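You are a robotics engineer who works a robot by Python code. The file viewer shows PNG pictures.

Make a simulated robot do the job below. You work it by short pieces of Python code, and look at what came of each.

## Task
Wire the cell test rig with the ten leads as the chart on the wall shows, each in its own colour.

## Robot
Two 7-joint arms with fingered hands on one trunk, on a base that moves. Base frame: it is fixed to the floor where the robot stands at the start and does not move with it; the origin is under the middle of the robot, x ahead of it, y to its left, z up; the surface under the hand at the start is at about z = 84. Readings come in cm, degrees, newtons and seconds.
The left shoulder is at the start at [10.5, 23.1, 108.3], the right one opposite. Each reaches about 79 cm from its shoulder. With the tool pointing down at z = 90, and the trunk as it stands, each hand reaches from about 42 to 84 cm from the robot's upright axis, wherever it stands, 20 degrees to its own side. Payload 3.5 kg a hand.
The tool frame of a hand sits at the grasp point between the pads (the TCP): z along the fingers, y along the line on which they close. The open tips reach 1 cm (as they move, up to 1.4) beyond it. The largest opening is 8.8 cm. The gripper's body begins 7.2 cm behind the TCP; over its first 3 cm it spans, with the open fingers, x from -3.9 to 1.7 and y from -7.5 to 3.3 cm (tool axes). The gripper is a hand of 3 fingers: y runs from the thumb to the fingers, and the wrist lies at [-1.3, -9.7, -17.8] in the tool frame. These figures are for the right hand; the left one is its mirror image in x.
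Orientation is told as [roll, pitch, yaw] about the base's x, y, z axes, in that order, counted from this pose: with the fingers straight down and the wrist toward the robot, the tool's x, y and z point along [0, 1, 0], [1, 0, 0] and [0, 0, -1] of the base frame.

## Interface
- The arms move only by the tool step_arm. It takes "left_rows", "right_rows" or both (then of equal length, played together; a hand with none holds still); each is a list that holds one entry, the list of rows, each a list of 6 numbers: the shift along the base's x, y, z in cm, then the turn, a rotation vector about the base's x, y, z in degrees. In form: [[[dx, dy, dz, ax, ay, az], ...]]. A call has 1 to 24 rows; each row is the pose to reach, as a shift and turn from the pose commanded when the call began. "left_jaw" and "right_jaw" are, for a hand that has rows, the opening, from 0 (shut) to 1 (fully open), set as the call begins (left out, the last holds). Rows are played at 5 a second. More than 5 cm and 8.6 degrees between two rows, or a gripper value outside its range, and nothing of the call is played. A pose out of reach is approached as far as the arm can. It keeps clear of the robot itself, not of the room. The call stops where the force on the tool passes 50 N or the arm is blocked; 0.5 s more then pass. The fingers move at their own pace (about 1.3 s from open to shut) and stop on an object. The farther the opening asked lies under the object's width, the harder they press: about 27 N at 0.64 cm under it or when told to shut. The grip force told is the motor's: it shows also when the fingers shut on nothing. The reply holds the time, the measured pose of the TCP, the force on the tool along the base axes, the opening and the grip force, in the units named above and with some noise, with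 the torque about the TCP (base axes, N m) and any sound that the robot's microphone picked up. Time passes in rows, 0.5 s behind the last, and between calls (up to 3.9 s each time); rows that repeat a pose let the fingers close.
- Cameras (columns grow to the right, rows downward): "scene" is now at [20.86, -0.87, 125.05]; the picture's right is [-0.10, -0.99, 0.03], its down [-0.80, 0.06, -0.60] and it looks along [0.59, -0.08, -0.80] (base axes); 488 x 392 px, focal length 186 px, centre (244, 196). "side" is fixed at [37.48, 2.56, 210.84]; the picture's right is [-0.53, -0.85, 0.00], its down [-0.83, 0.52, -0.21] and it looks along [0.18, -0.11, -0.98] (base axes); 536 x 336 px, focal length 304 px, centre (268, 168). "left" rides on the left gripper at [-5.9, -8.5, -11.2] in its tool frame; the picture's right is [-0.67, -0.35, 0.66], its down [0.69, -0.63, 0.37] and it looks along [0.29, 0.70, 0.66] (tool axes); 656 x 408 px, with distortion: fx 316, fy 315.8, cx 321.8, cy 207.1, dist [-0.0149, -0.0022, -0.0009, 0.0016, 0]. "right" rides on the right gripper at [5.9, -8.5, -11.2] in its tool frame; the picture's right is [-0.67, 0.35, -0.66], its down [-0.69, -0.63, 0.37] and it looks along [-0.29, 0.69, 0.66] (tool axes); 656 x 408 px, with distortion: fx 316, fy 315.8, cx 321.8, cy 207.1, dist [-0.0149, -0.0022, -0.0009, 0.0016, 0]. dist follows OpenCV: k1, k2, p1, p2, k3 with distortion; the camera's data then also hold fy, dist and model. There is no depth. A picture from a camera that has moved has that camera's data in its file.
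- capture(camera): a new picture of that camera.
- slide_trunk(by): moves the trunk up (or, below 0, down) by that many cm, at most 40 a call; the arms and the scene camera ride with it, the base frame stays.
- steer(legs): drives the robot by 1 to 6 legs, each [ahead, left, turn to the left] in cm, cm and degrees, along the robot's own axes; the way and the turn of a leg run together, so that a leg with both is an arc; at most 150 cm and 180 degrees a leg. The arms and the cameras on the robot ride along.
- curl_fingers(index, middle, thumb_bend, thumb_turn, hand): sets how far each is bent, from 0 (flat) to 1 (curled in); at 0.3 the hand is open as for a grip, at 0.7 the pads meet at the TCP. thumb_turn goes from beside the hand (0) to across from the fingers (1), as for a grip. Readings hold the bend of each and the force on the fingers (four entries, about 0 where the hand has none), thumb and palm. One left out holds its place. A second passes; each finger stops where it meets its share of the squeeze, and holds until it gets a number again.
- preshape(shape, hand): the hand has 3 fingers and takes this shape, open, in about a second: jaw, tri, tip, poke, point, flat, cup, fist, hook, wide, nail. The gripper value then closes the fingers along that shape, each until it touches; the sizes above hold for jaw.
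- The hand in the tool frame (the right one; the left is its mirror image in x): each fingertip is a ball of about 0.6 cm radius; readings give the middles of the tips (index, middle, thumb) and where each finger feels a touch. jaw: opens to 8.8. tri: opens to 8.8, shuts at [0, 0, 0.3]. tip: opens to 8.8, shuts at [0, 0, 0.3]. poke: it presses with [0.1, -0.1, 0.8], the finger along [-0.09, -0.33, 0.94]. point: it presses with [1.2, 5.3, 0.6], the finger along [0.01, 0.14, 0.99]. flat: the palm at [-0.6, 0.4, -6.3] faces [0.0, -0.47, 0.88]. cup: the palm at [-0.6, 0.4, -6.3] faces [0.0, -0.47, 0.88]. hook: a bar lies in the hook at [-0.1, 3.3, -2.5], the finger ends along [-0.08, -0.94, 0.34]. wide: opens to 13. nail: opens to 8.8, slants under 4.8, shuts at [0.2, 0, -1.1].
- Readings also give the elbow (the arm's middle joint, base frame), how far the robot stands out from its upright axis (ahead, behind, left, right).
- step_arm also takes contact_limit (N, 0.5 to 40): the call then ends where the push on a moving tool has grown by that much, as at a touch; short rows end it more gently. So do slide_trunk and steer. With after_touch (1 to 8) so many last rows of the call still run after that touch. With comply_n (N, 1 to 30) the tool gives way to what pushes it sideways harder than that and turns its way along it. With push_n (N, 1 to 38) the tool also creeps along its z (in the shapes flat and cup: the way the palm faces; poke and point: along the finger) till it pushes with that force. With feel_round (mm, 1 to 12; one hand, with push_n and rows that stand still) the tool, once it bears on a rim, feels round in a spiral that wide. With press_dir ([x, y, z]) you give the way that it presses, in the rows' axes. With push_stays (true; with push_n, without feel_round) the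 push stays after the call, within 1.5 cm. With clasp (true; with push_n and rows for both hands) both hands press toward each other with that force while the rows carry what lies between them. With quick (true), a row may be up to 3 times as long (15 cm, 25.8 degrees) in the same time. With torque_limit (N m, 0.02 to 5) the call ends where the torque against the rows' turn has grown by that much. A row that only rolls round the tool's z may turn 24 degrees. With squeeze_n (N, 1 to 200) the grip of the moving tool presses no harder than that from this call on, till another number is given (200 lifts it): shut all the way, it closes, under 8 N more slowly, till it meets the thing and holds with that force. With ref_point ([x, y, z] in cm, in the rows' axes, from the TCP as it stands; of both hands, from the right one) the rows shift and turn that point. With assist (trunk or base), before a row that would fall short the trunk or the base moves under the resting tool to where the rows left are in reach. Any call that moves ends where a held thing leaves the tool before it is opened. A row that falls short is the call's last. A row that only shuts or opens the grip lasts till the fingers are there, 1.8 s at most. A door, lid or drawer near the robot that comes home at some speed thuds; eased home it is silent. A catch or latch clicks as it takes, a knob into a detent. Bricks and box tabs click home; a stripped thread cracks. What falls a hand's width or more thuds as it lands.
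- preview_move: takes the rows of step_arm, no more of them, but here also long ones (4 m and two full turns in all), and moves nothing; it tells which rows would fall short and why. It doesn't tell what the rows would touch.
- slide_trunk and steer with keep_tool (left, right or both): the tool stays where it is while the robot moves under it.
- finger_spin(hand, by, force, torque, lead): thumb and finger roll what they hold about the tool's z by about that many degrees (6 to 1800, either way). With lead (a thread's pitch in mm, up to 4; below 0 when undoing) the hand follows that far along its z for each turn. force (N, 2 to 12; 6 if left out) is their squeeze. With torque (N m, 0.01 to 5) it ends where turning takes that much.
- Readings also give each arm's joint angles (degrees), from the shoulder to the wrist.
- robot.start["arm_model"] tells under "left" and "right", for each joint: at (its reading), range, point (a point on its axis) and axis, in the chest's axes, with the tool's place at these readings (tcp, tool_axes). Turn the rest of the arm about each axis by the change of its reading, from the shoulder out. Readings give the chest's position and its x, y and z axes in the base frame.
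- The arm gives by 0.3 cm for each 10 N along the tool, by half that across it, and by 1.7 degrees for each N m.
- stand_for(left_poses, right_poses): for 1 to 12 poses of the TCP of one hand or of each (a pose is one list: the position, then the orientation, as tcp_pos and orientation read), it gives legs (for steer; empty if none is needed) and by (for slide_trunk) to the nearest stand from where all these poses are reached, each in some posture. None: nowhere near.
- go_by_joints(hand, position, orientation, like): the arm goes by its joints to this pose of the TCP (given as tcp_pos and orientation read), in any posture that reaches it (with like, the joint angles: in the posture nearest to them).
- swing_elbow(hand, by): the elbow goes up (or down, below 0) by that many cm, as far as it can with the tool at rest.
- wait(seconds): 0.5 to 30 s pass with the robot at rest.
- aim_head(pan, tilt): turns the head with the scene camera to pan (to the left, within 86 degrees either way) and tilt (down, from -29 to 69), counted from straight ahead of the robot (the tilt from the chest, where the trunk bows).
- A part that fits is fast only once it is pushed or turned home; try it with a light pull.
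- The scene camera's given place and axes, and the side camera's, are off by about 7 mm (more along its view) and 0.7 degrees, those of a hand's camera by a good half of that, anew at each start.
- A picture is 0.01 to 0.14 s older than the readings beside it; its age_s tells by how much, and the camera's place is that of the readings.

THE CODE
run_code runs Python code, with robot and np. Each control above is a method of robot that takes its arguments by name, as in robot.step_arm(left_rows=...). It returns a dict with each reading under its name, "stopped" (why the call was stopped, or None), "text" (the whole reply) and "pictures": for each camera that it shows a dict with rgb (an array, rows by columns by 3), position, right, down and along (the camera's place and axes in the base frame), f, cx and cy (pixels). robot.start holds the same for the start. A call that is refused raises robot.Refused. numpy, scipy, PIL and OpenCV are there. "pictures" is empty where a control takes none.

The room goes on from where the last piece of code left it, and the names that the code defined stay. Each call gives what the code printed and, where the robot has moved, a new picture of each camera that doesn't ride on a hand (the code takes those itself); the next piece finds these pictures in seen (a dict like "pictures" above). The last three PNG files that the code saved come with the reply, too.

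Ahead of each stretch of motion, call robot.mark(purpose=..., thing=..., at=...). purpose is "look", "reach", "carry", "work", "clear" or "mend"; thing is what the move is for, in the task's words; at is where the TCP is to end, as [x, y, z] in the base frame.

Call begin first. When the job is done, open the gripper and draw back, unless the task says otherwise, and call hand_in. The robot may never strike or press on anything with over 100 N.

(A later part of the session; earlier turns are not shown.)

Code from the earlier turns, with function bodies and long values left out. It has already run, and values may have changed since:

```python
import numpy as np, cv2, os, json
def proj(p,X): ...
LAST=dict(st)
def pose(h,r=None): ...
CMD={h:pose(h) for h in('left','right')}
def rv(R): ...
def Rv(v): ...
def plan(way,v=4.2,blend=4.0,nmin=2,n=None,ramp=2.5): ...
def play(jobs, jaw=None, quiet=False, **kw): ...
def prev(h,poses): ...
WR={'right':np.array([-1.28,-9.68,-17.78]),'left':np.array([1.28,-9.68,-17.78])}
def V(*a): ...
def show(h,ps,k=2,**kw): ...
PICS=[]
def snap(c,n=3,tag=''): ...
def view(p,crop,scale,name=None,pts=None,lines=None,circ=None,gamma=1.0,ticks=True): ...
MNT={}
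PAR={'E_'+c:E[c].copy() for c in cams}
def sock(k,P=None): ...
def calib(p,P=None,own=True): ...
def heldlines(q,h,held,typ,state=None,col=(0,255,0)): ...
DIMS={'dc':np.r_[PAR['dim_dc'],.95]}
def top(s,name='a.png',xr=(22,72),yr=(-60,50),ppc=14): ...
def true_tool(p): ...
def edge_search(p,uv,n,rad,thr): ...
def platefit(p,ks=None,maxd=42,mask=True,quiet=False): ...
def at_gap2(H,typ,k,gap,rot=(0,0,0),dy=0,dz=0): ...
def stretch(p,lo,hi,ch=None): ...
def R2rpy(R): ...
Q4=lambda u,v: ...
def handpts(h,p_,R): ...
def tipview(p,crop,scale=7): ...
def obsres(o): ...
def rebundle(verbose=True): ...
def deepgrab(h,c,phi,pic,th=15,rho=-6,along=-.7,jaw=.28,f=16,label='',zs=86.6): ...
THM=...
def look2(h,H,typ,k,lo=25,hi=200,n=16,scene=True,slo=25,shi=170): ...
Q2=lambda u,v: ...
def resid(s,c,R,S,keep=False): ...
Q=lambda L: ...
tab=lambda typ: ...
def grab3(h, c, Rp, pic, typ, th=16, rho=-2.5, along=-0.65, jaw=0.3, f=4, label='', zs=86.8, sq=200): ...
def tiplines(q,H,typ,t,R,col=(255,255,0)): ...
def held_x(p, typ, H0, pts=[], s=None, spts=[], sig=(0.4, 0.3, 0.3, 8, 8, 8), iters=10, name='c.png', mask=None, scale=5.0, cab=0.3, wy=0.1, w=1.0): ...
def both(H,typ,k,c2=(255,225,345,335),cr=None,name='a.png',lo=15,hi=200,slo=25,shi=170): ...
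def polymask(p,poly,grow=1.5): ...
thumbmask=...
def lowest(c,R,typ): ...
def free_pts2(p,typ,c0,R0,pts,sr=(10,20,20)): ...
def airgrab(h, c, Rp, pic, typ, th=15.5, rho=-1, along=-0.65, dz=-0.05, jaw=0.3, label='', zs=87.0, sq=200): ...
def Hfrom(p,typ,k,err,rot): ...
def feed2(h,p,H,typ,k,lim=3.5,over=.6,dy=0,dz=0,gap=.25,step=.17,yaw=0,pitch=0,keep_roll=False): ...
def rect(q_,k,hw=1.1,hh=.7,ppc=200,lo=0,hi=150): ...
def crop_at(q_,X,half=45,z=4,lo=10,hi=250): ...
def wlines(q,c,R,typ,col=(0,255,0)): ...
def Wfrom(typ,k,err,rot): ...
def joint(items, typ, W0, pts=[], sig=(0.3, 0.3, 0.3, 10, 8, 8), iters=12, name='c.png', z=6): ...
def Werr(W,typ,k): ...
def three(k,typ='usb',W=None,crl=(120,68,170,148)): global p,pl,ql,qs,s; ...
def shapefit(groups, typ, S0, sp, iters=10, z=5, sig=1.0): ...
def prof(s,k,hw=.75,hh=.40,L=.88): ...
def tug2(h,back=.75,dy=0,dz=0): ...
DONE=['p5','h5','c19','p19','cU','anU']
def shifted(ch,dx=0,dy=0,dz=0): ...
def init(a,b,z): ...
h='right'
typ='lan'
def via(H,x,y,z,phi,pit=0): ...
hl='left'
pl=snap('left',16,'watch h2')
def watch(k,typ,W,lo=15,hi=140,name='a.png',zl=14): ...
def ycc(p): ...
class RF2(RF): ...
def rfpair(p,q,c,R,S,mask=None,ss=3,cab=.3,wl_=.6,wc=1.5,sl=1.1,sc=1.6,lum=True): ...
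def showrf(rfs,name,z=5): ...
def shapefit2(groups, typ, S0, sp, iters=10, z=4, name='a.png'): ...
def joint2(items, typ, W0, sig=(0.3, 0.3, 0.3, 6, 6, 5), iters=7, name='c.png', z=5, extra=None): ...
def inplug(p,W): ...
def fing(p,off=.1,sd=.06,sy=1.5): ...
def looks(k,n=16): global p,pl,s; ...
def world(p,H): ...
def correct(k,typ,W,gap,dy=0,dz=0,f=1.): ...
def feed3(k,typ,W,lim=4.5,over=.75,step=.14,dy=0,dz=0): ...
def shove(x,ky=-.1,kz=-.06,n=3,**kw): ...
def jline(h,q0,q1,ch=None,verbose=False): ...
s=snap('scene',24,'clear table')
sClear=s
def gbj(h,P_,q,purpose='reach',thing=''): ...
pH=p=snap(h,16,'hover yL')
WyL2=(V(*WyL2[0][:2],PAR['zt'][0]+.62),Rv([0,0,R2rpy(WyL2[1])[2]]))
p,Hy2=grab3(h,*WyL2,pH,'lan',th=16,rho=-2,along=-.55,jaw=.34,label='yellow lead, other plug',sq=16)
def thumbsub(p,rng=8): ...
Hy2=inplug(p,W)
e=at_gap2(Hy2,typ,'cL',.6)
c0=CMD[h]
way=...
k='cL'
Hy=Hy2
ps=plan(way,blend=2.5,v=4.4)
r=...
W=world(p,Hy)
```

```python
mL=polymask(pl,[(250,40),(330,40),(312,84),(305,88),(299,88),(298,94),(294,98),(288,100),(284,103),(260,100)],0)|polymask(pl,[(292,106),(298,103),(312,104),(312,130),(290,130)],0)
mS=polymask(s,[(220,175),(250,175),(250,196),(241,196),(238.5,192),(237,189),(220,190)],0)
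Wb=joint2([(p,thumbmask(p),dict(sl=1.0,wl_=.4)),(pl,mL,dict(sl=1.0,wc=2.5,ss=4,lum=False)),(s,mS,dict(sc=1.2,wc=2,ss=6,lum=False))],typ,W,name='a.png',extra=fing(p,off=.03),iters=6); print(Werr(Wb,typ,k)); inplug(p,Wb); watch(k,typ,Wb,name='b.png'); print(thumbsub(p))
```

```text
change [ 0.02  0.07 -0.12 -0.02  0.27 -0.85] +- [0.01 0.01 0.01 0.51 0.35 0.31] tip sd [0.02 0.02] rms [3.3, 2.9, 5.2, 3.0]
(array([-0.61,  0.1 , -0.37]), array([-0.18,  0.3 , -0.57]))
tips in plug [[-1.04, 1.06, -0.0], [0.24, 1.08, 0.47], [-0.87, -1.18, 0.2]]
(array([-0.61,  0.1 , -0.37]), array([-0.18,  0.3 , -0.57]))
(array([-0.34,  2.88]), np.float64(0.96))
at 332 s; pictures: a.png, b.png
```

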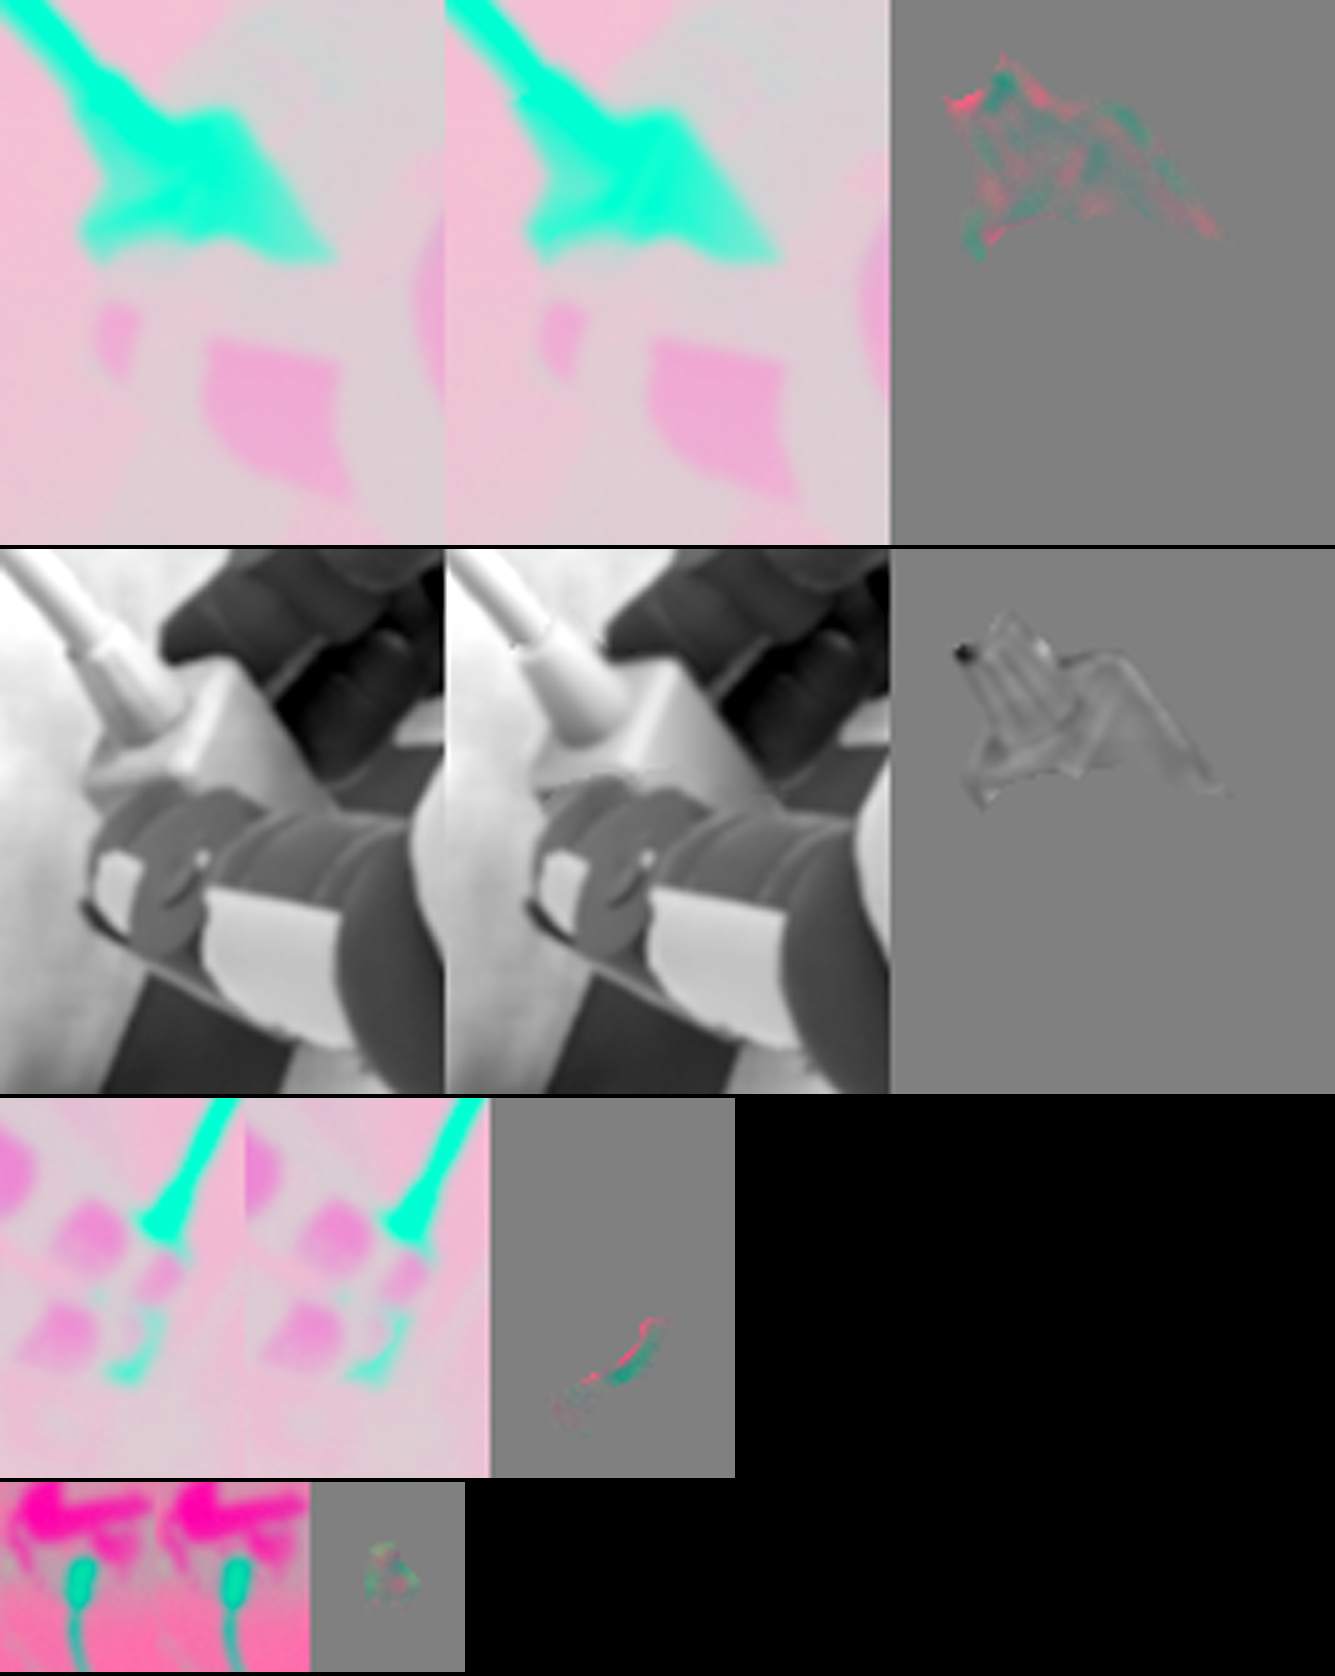

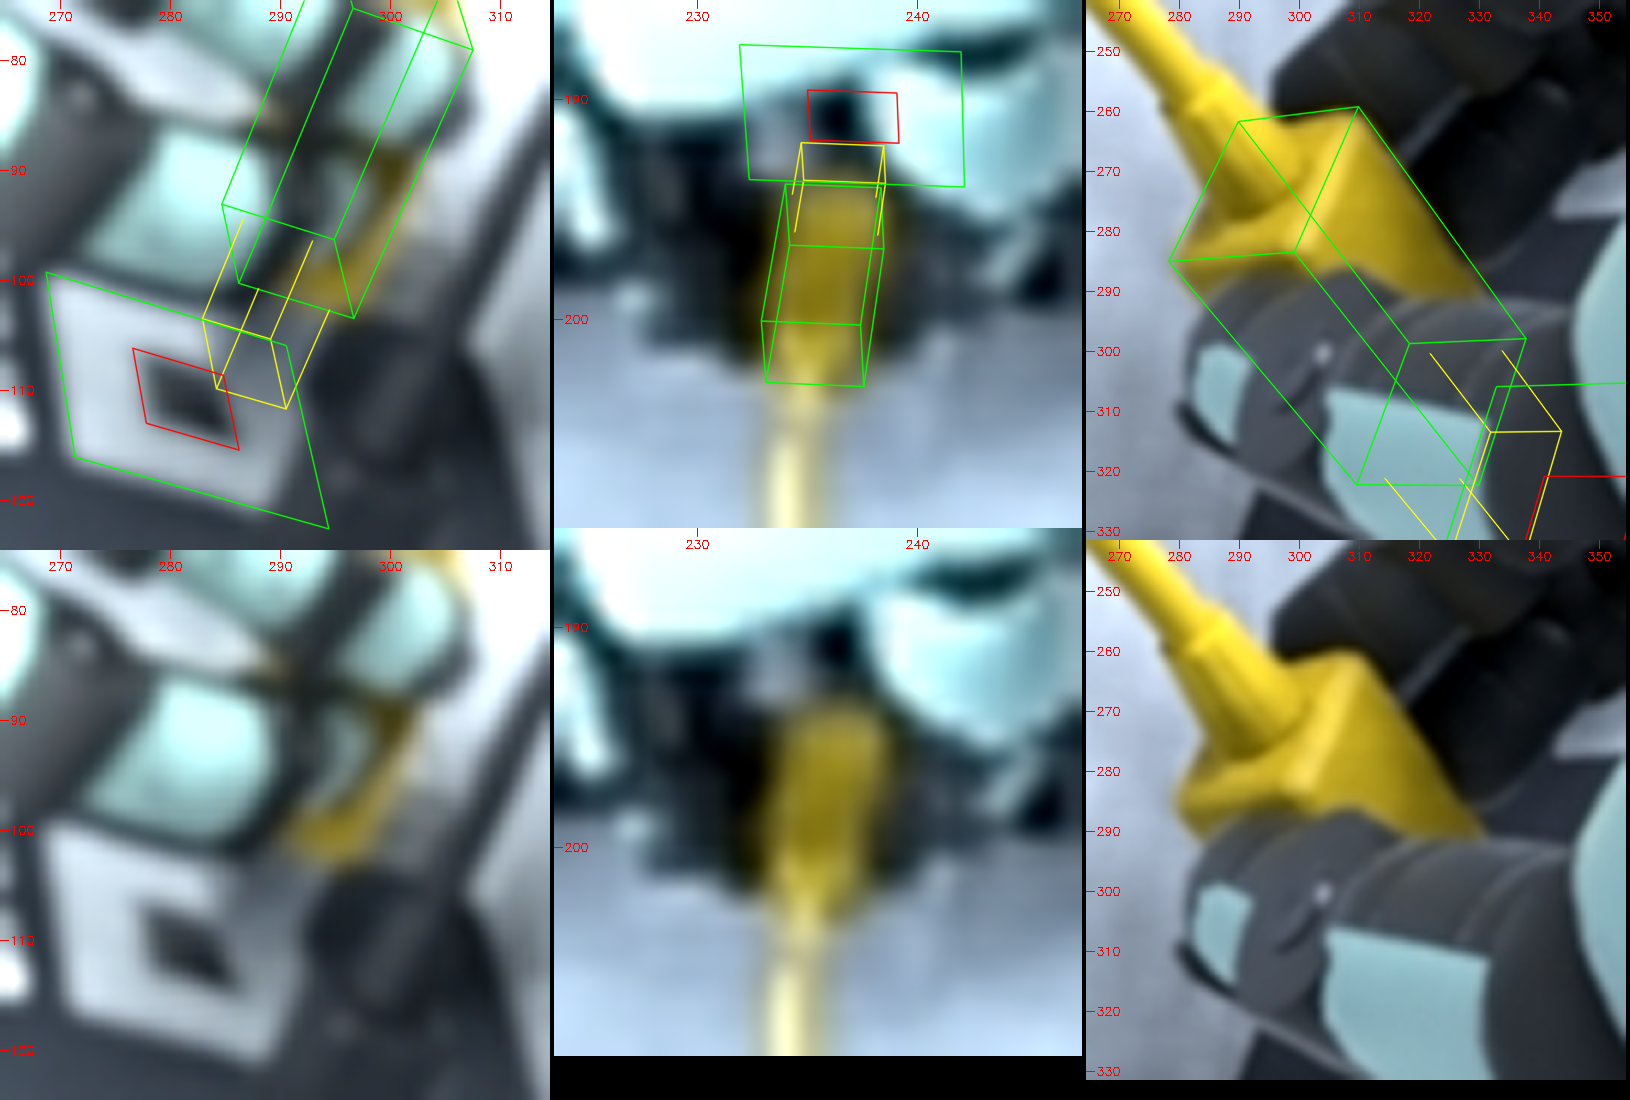

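```python
def plateres(p,ks):
    q=calib(p); pw,ph=PAR['plate']/2; out={}
    for k_ in ks:
        c=sock(k_); o=[]
        for ax,sg in((1,1),(1,-1),(2,1),(2,-1)):
            X=np.array([c+(V(0,sg*pw,t*ph) if ax==1 else V(0,t*pw,sg*ph)) for t in np.linspace(-.6,.6,5)]); Tn=V(0,0,1) if ax==1 else V(0,1,0); Nn=V(0,1,0) if ax==1 else V(0,0,1)
            uv=proj(q,X); t_=proj(q,X+.05*Tn)-uv; t_/=np.linalg.norm(t_,axis=1,keepdims=True); n=np.c_[-t_[:,1],t_[:,0]]
            off,ok,m=edge_search(p,uv,n,2,2.5); sc=((proj(q,X+.05*Nn)-uv)*n).sum(1)/.05
            o.append(round(float(np.median((off/sc)[ok])),2) if ok.sum()>=3 else None)
        out[k_]=o
    print(p['cam'],p['id'],'(left,right,top,bottom)',out)
ks=['cA','cV','c19','cL','p12','mon12','monV']
plateres(sClear,ks); plateres(s,ks); plateres(pl,['cL','c19','mon12','monV']); plateres(p,['cL','cV','cA','monV','spk'])
Yl,Cb,Cr=ycc(s)
for v_ in range(192,205): print(v_,' '.join('%4d'%a for a in (-Cb[v_,230:243]).round()), round(float((np.arange(231,242)*np.clip(-Cb[v_,231:242]+6,0,None)).sum()/np.clip(-Cb[v_,231:242]+6,0,None).sum()),2))
print(proj(calib(s),[Wb[0]+Wb[1]@V(x_,0,.55) for x_ in(1.2,0,-1.2)]).round(2))
```

```text
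scene 198 (left,right,top,bottom) {'cA': [None, -0.08, 0.05, -0.01], 'cV': [0.07, 0.06, 0.03, -0.15], 'c19': [0.08, -0.09, 0.08, -0.12], 'cL': [-0.03, 0.01, -0.03, -0.04], 'p12': [-0.01, 0.0, 0.51, 0.08], 'mon12': [0.05, -0.11, -0.03, -0.04], 'monV': [0.06, -0.04, -0.0, -0.01]}
scene 202 (left,right,top,bottom) {'cA': [None, -0.09, 0.03, 0.02], 'cV': [0.06, 0.04, -0.06, -0.16], 'c19': [0.08, 0.14, -0.04, 0.44], 'cL': [0.02, -0.1, -0.62, 0.02], 'p12': [-0.03, -0.11, 0.33, 0.12], 'mon12': [0.01, -0.07, -0.02, 0.07], 'monV': [0.06, -0.04, -0.02, 0.01]}
left 203 (left,right,top,bottom) {'cL': [0.05, -0.04, 0.05, -0.04], 'c19': [0.05, -0.09, 0.04, -0.06], 'mon12': [0.07, -0.08, 0.02, -0.06], 'monV': [0.07, -0.05, 0.02, -0.06]}
right 201 (left,right,top,bottom) {'cL': [None, -0.0, None, 0.01], 'cV': [0.1, 0.02, 0.06, -0.01], 'cA': [0.05, -0.08, 0.06, -0.03], 'monV': [0.03, -0.01, 0.01, -0.02], 'spk': [0.01, -0.1, 0.02, -0.03]}
code263:15: RuntimeWarning: invalid value encountered in scalar divide
  for v_ in range(192,205): print(v_,' '.join('%4d'%a for a in (-Cb[v_,230:243]).round()), round(float((np.arange(231,242)*np.clip(-Cb[v_,231:242]+6,0,None)).sum()/np.clip(-Cb[v_,231:242]+6,0,None).sum()),2))
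192   -9   -9  -11  -12  -10   -8   -6   -6  -10  -14  -18  -18  -17 nan
193   -7   -8   -9   -9   -5    1    4    5   -1   -8  -14  -17  -17 236.38
194   -5   -6   -7   -2    7   19   25   25   16    3   -8  -13  -16 236.28
195   -5   -5   -3    6   22   38   45   44   33   13   -2  -10  -13 236.2
196   -4   -4    1   12   32   48   56   52   39   17    0   -7  -10 236.05
197   -5   -3    4   18   37   51   56   50   33   13   -1   -8   -9 235.81
198   -5   -2    6   22   40   52   53   44   27    8   -4   -8   -8 235.55
199   -6   -2    7   23   41   51   51   40   20    4   -5   -8   -9 235.38
200   -7   -2    8   25   44   54   51   38   17    1   -6   -9  -10 235.25
201   -9   -4    6   25   46   57   53   36   14   -1   -8  -11  -11 235.24
202  -12   -9   -1   18   41   54   48   29    9   -5  -11  -12  -13 235.25
203  -16  -14   -8    7   29   42   33   14   -1  -10  -14  -14  -13 235.21
204  -17  -17  -13   -1   19   29   17    0  -10  -15  -15  -15  -15 234.99
[[236.12 194.52]
 [235.7  197.09]
 [235.27 199.75]]
at 332 s; pictures: none, as the robot has not moved
```

```python
Wb=(Wb[0]+V(0,-.02,0),Wb[1]); Hy=correct(k,typ,Wb,.2); looks(k); W=world(p,Hy); print(LAST[h+'_wrist_force']); watch(k,typ,W)
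```

```text
tips in plug [[-1.04, 1.08, -0.0], [0.24, 1.1, 0.47], [-0.87, -1.16, 0.2]]
[-0.5, 0.7, -0.3]
(array([-0.12,  0.01, -0.03]), array([-0.16, -0.13, -0.11]))
at 333 s; pictures: scene, side, a.png
```

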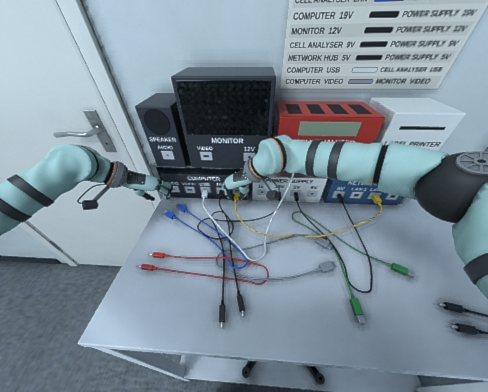

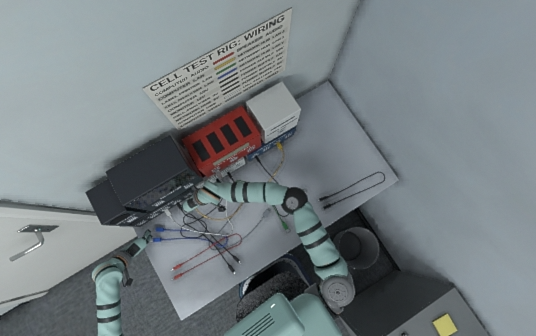

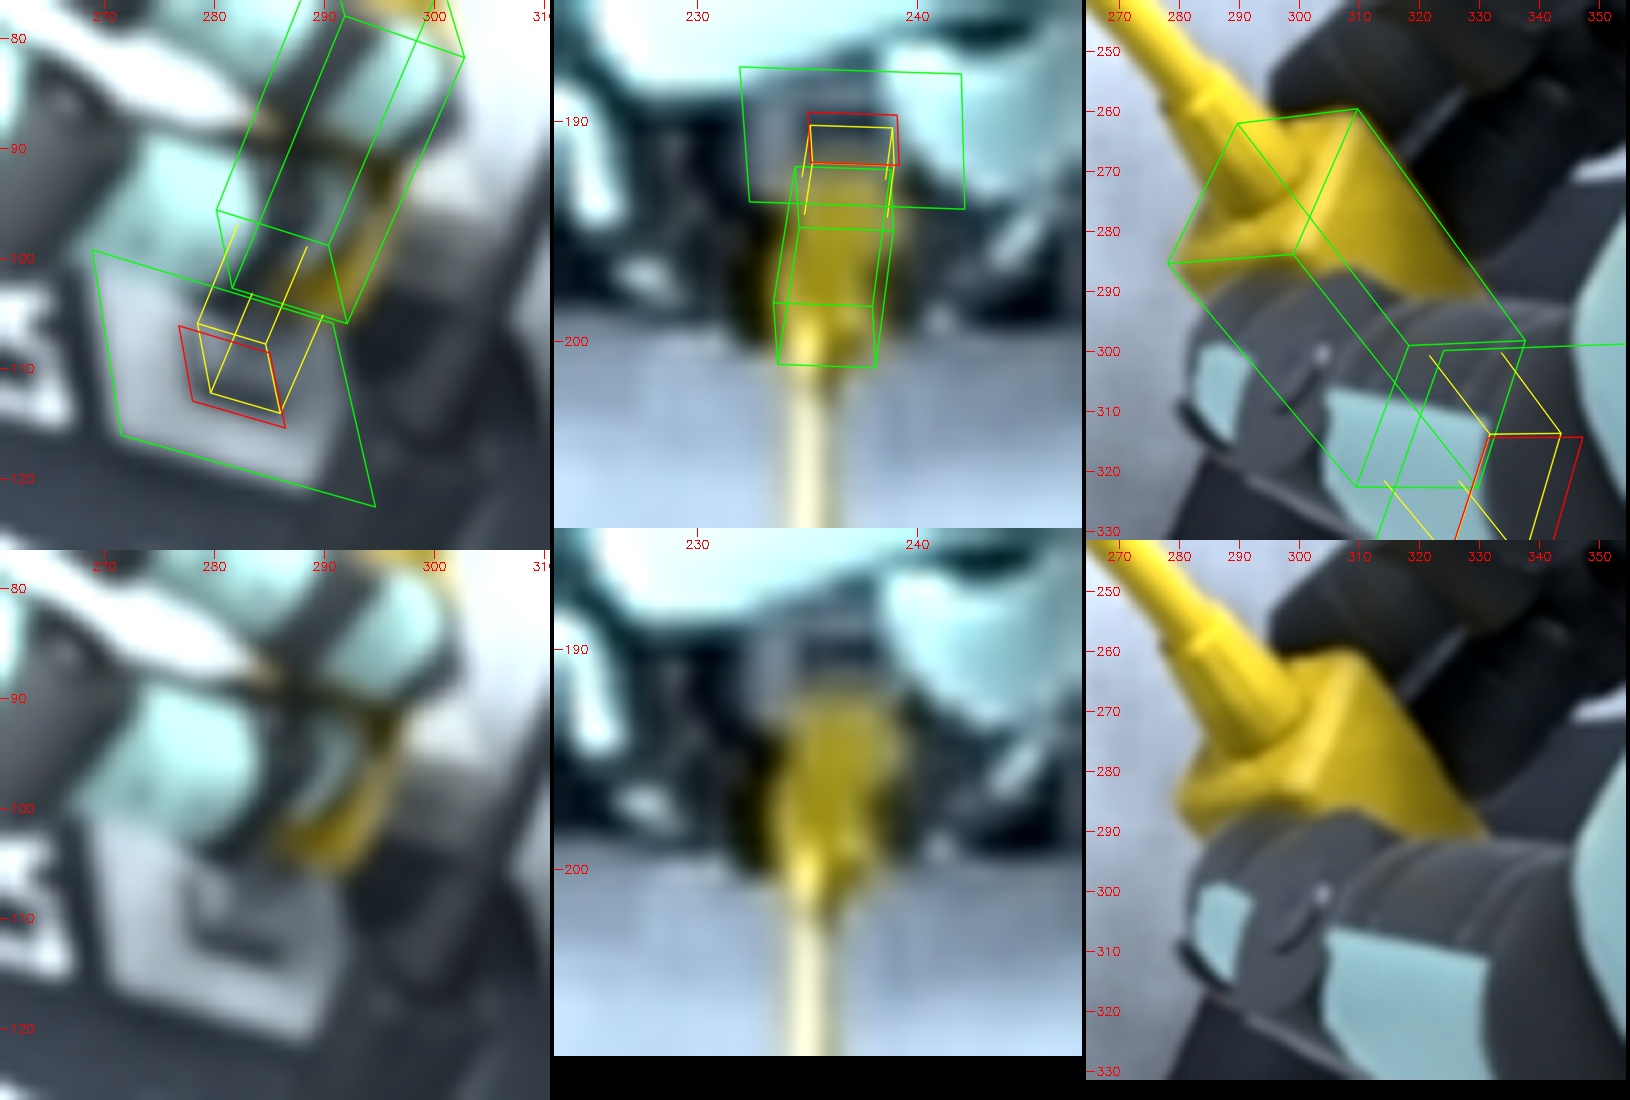

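```python
e0=Werr(W,typ,k)[0]; x0=pose(h)[0][0]; r=feed3(k,typ,W,dz=.03); d=e0[0]+pose(h)[0][0]-x0
if d>.3: r=shove(DIMS[typ][3]-d+.42)
looks(k,8); W=world(p,Hy); watch(k,typ,W)
```

```text
right tcp [63.61, 21.55, 88.49] [-16.0, -2.4, 88.8] F [-2.9, -0.6, 0.2] M [0.0, -0.02, -0.04] w 0.88 g 15.9 ff [10.9, 4.5, 0.0, 0.0, 16.5, 0.0]
   q [109.4, 32.5, -91.9, 66.8, -70.7, 44.0, 120.5] elbow [40.65, -10.12, 110.86] tips [[0.79, 0.73, 0.36], [-0.91, 0.89, 0.26], [0.14, -1.34, 0.18]]
   stopped: stopped in row 6 (right hand): the force on the tool changed by as much as was asked; the commanded pose now lies on the row's line, as far along as the tool got | clock: 335.0 | right joints allow a turn about the tool's z of: [10.0, -40.0] | stopped in row 6 (right hand): the force on the tool changed by as much as was asked; the commanded pose now lies on the row's line, as far along as the tool got
depth 0.64 moved [ 0.76 -0.03  0.12] F [-2.9, -0.6, 0.2] []
right tcp [63.96, 21.58, 88.52] [-15.7, -2.5, 89.2] F [-10.1, 2.3, 1.1] M [-0.02, 0.01, 0.02] w 0.77 g 26.8 ff [19.3, 8.5, 0.1, 0.0, 25.5, 0.1]
   q [108.8, 31.3, -91.0, 63.7, -69.8, 45.9, 117.2] elbow [40.77, -9.78, 110.6] tips [[0.44, 0.84, 0.37], [-0.91, 0.89, 0.26], [0.23, -1.24, 0.22]]
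   stopped: None | clock: 336.0 | right joints allow a turn about the tool's z of: [10.0, -30.0] | heard: snap
moved [0.35 0.03 0.03] F [-10.1, 2.3, 1.1] ['heard: snap']
(array([1.16, 0.08, 0.03]), array([-0.19,  0.18,  0.09]))
at 336 s; pictures: scene, side, a.png
```

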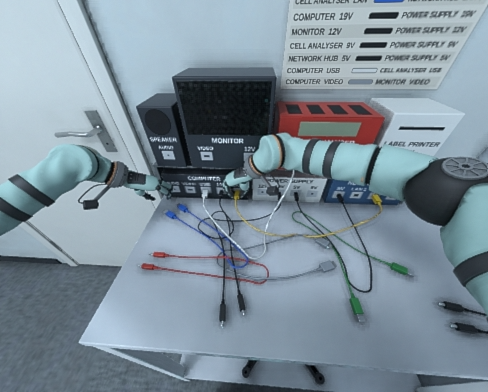

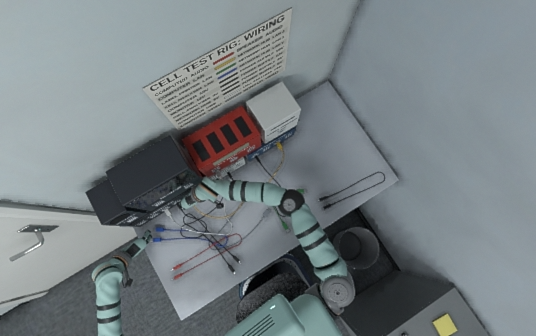

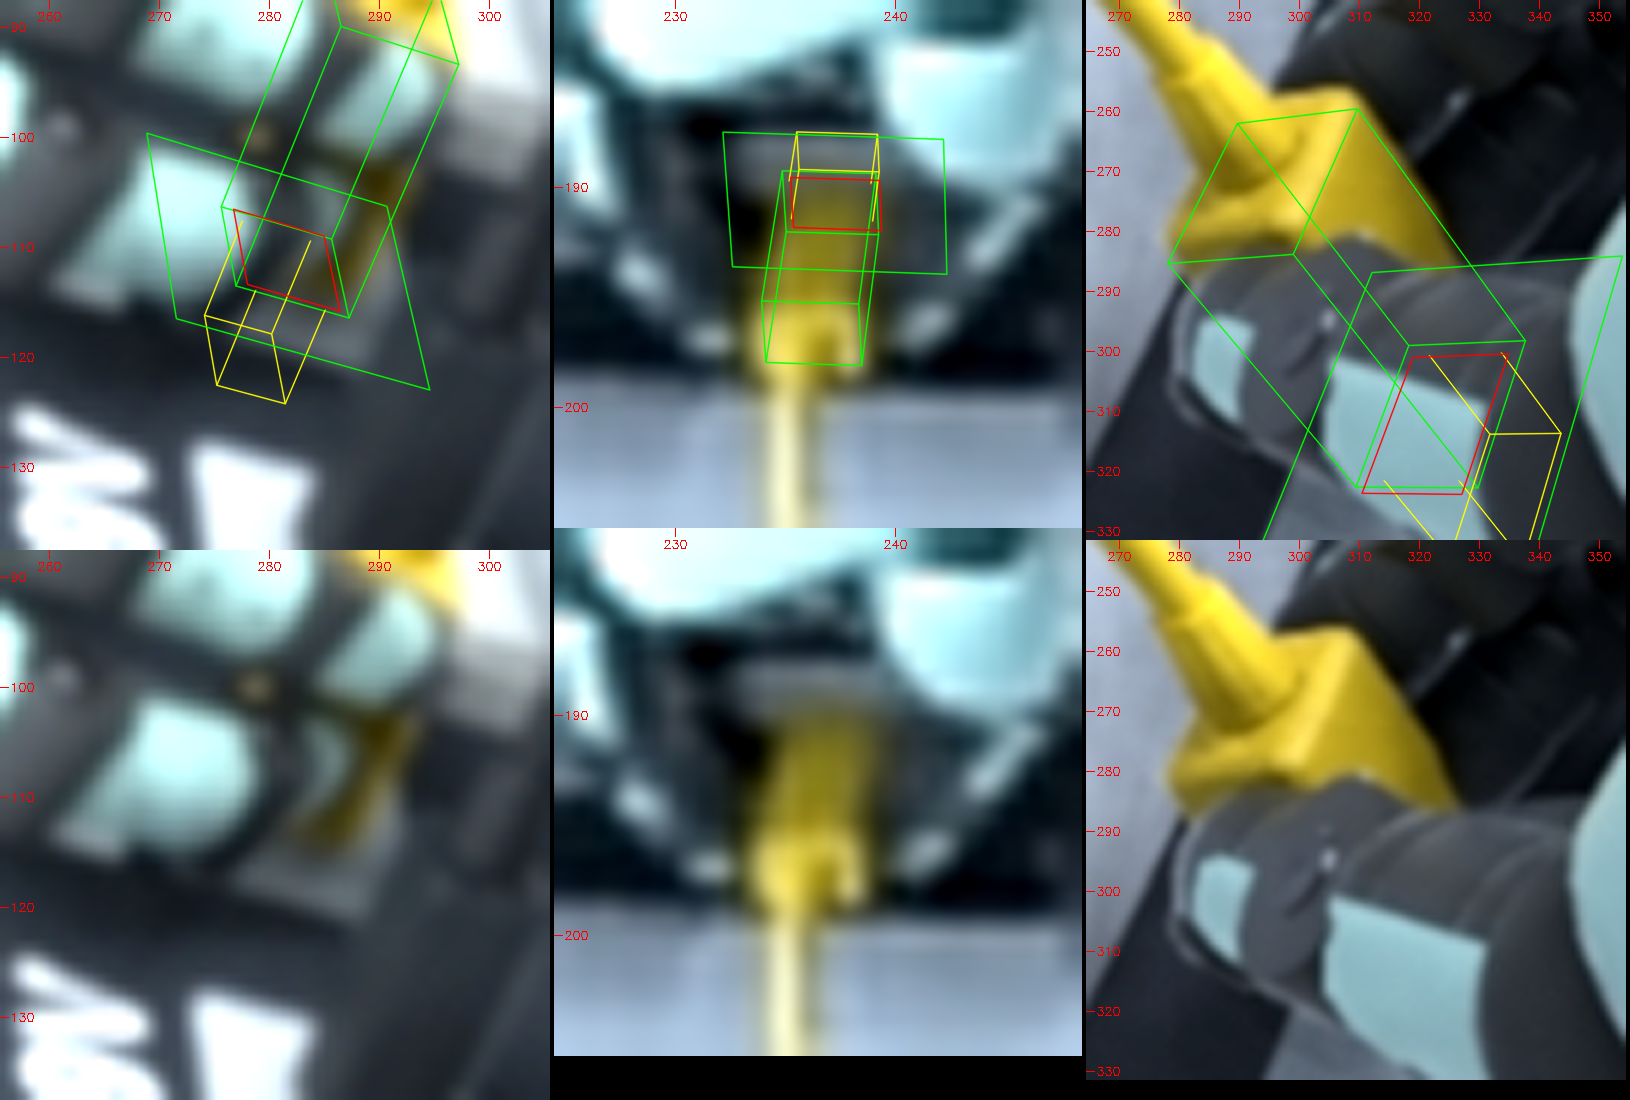

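```python
robot.mark(purpose='work',thing='light pull on the yellow plug in COMPUTER LAN',at=[round(float(x),1) for x in CMD[h][0]-V(.5,0,0)])
r=tug2(h,.7,.08,.04); DONE.append('cL')
s=snap('scene',30,'after cL'); platefit(s,maxd=80,mask=False,quiet=True); p=snap(h,12,'after cL'); platefit(p,quiet=True); pl=snap(hl,12,'after cL'); platefit(pl,maxd=60,quiet=True)
top(s,'a.png',xr=(28,68),yr=(-12,48),ppc=24); view(stretch(p,10,200),(0,0,400,260),4,'b.png'); view(stretch(pl,10,220),(280,0,480,270),5,'c.png')
```

```text
pull [1.9, 0.9, 0.8] moved -0.01 []
at 337 s; pictures: scene, side, a.png, b.png, c.png
```

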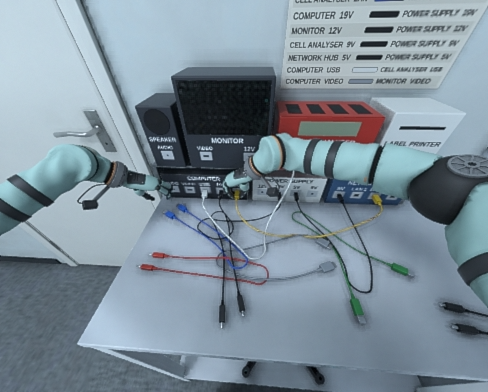

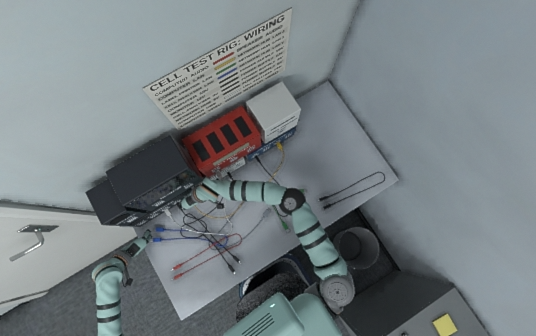

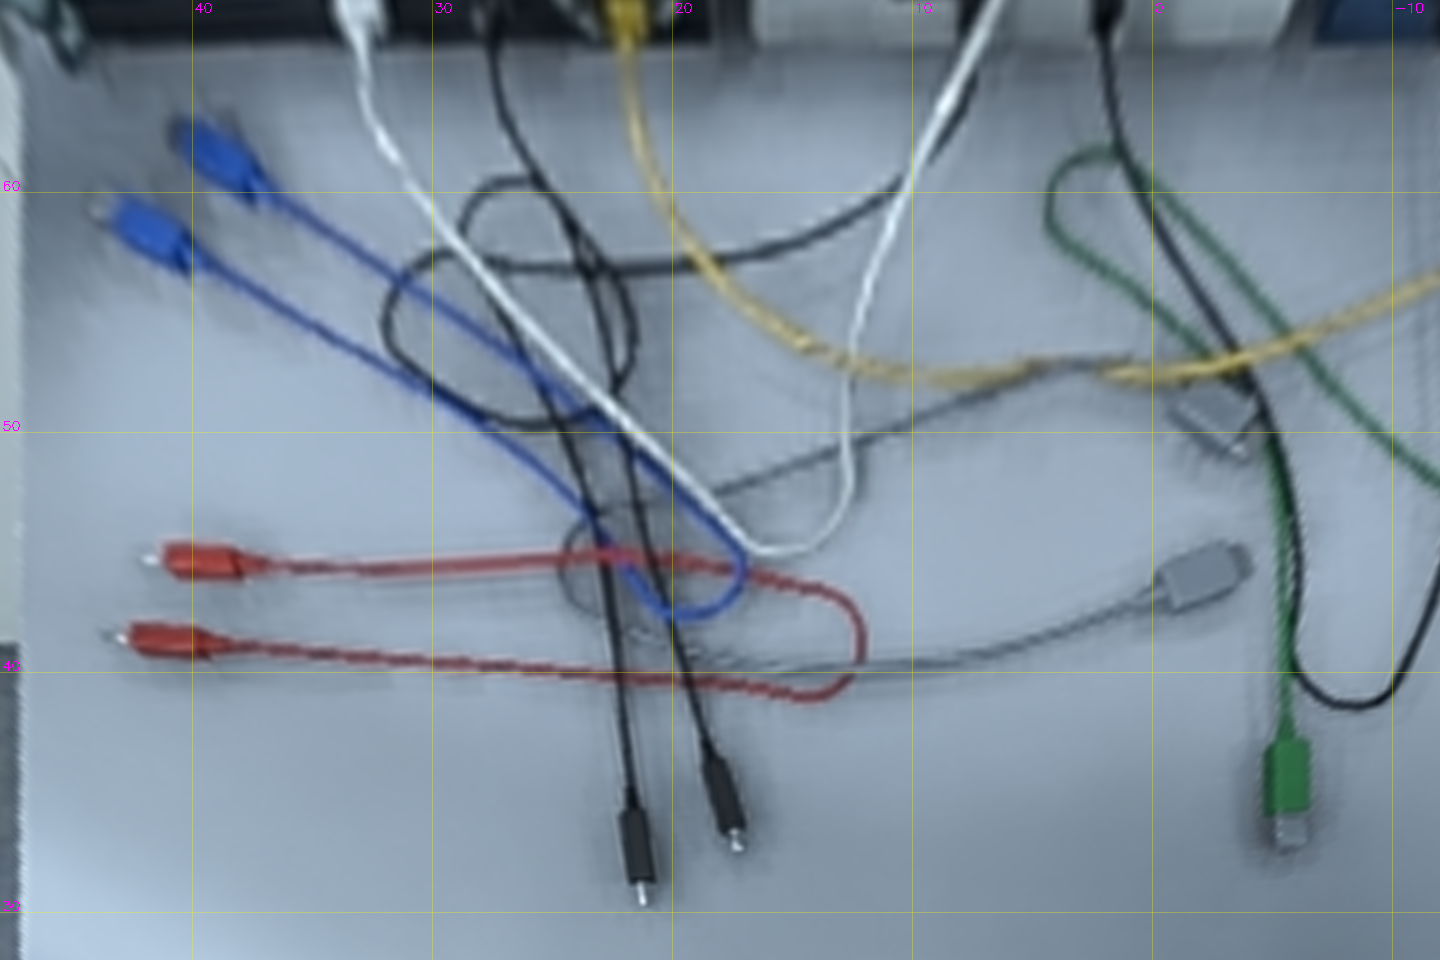

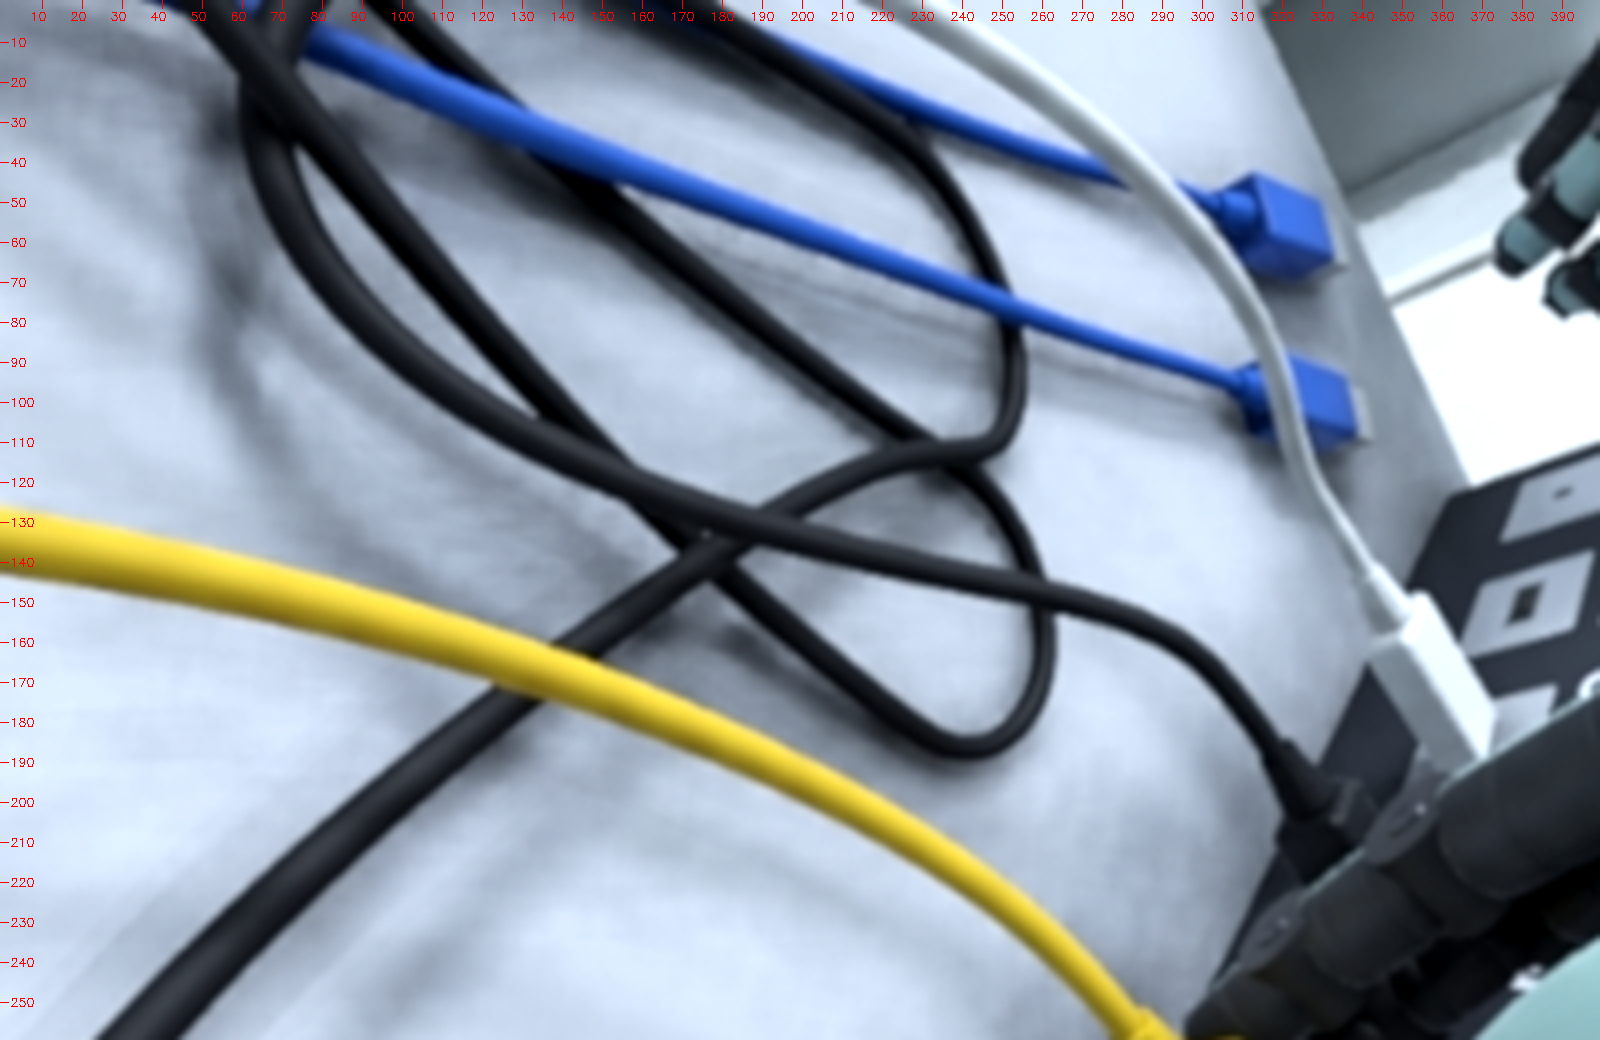

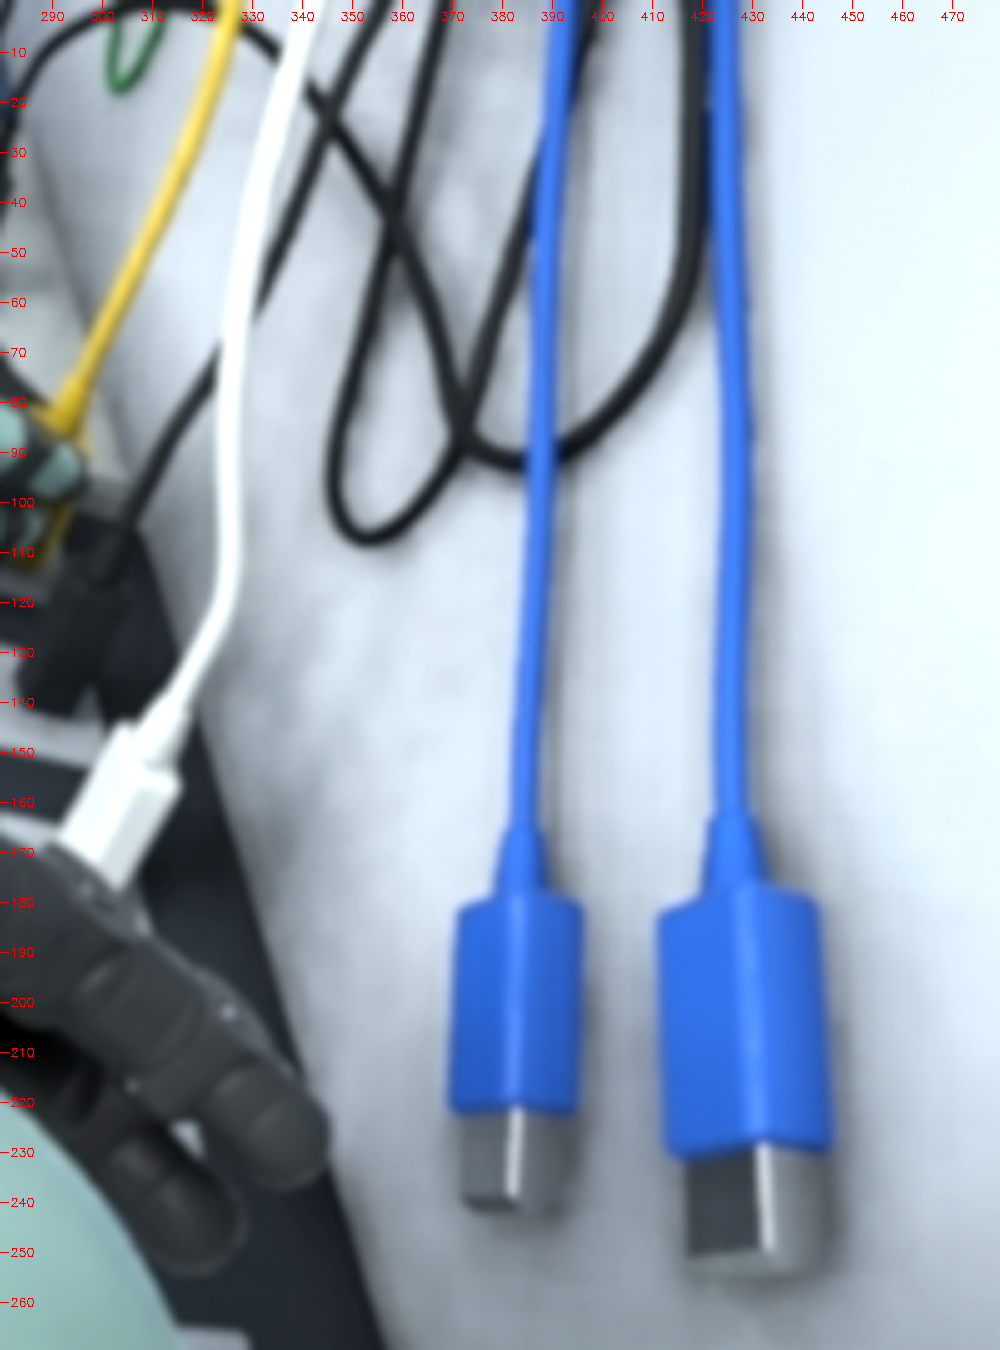

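```python
view(stretch(s,10,250),(225,140,315,275),9,'a.png')
sd=snap('side',12,'after cL'); view(sd,(160,150,280,270),9,'b.png')
t,R=true_tool(p); print(t+R@MNT[h][0], t+R@WR[h])
```

```text
[54.99 12.89 97.31] [ 60.04  11.28 105.56]
at 337 s; pictures: a.png, b.png
```

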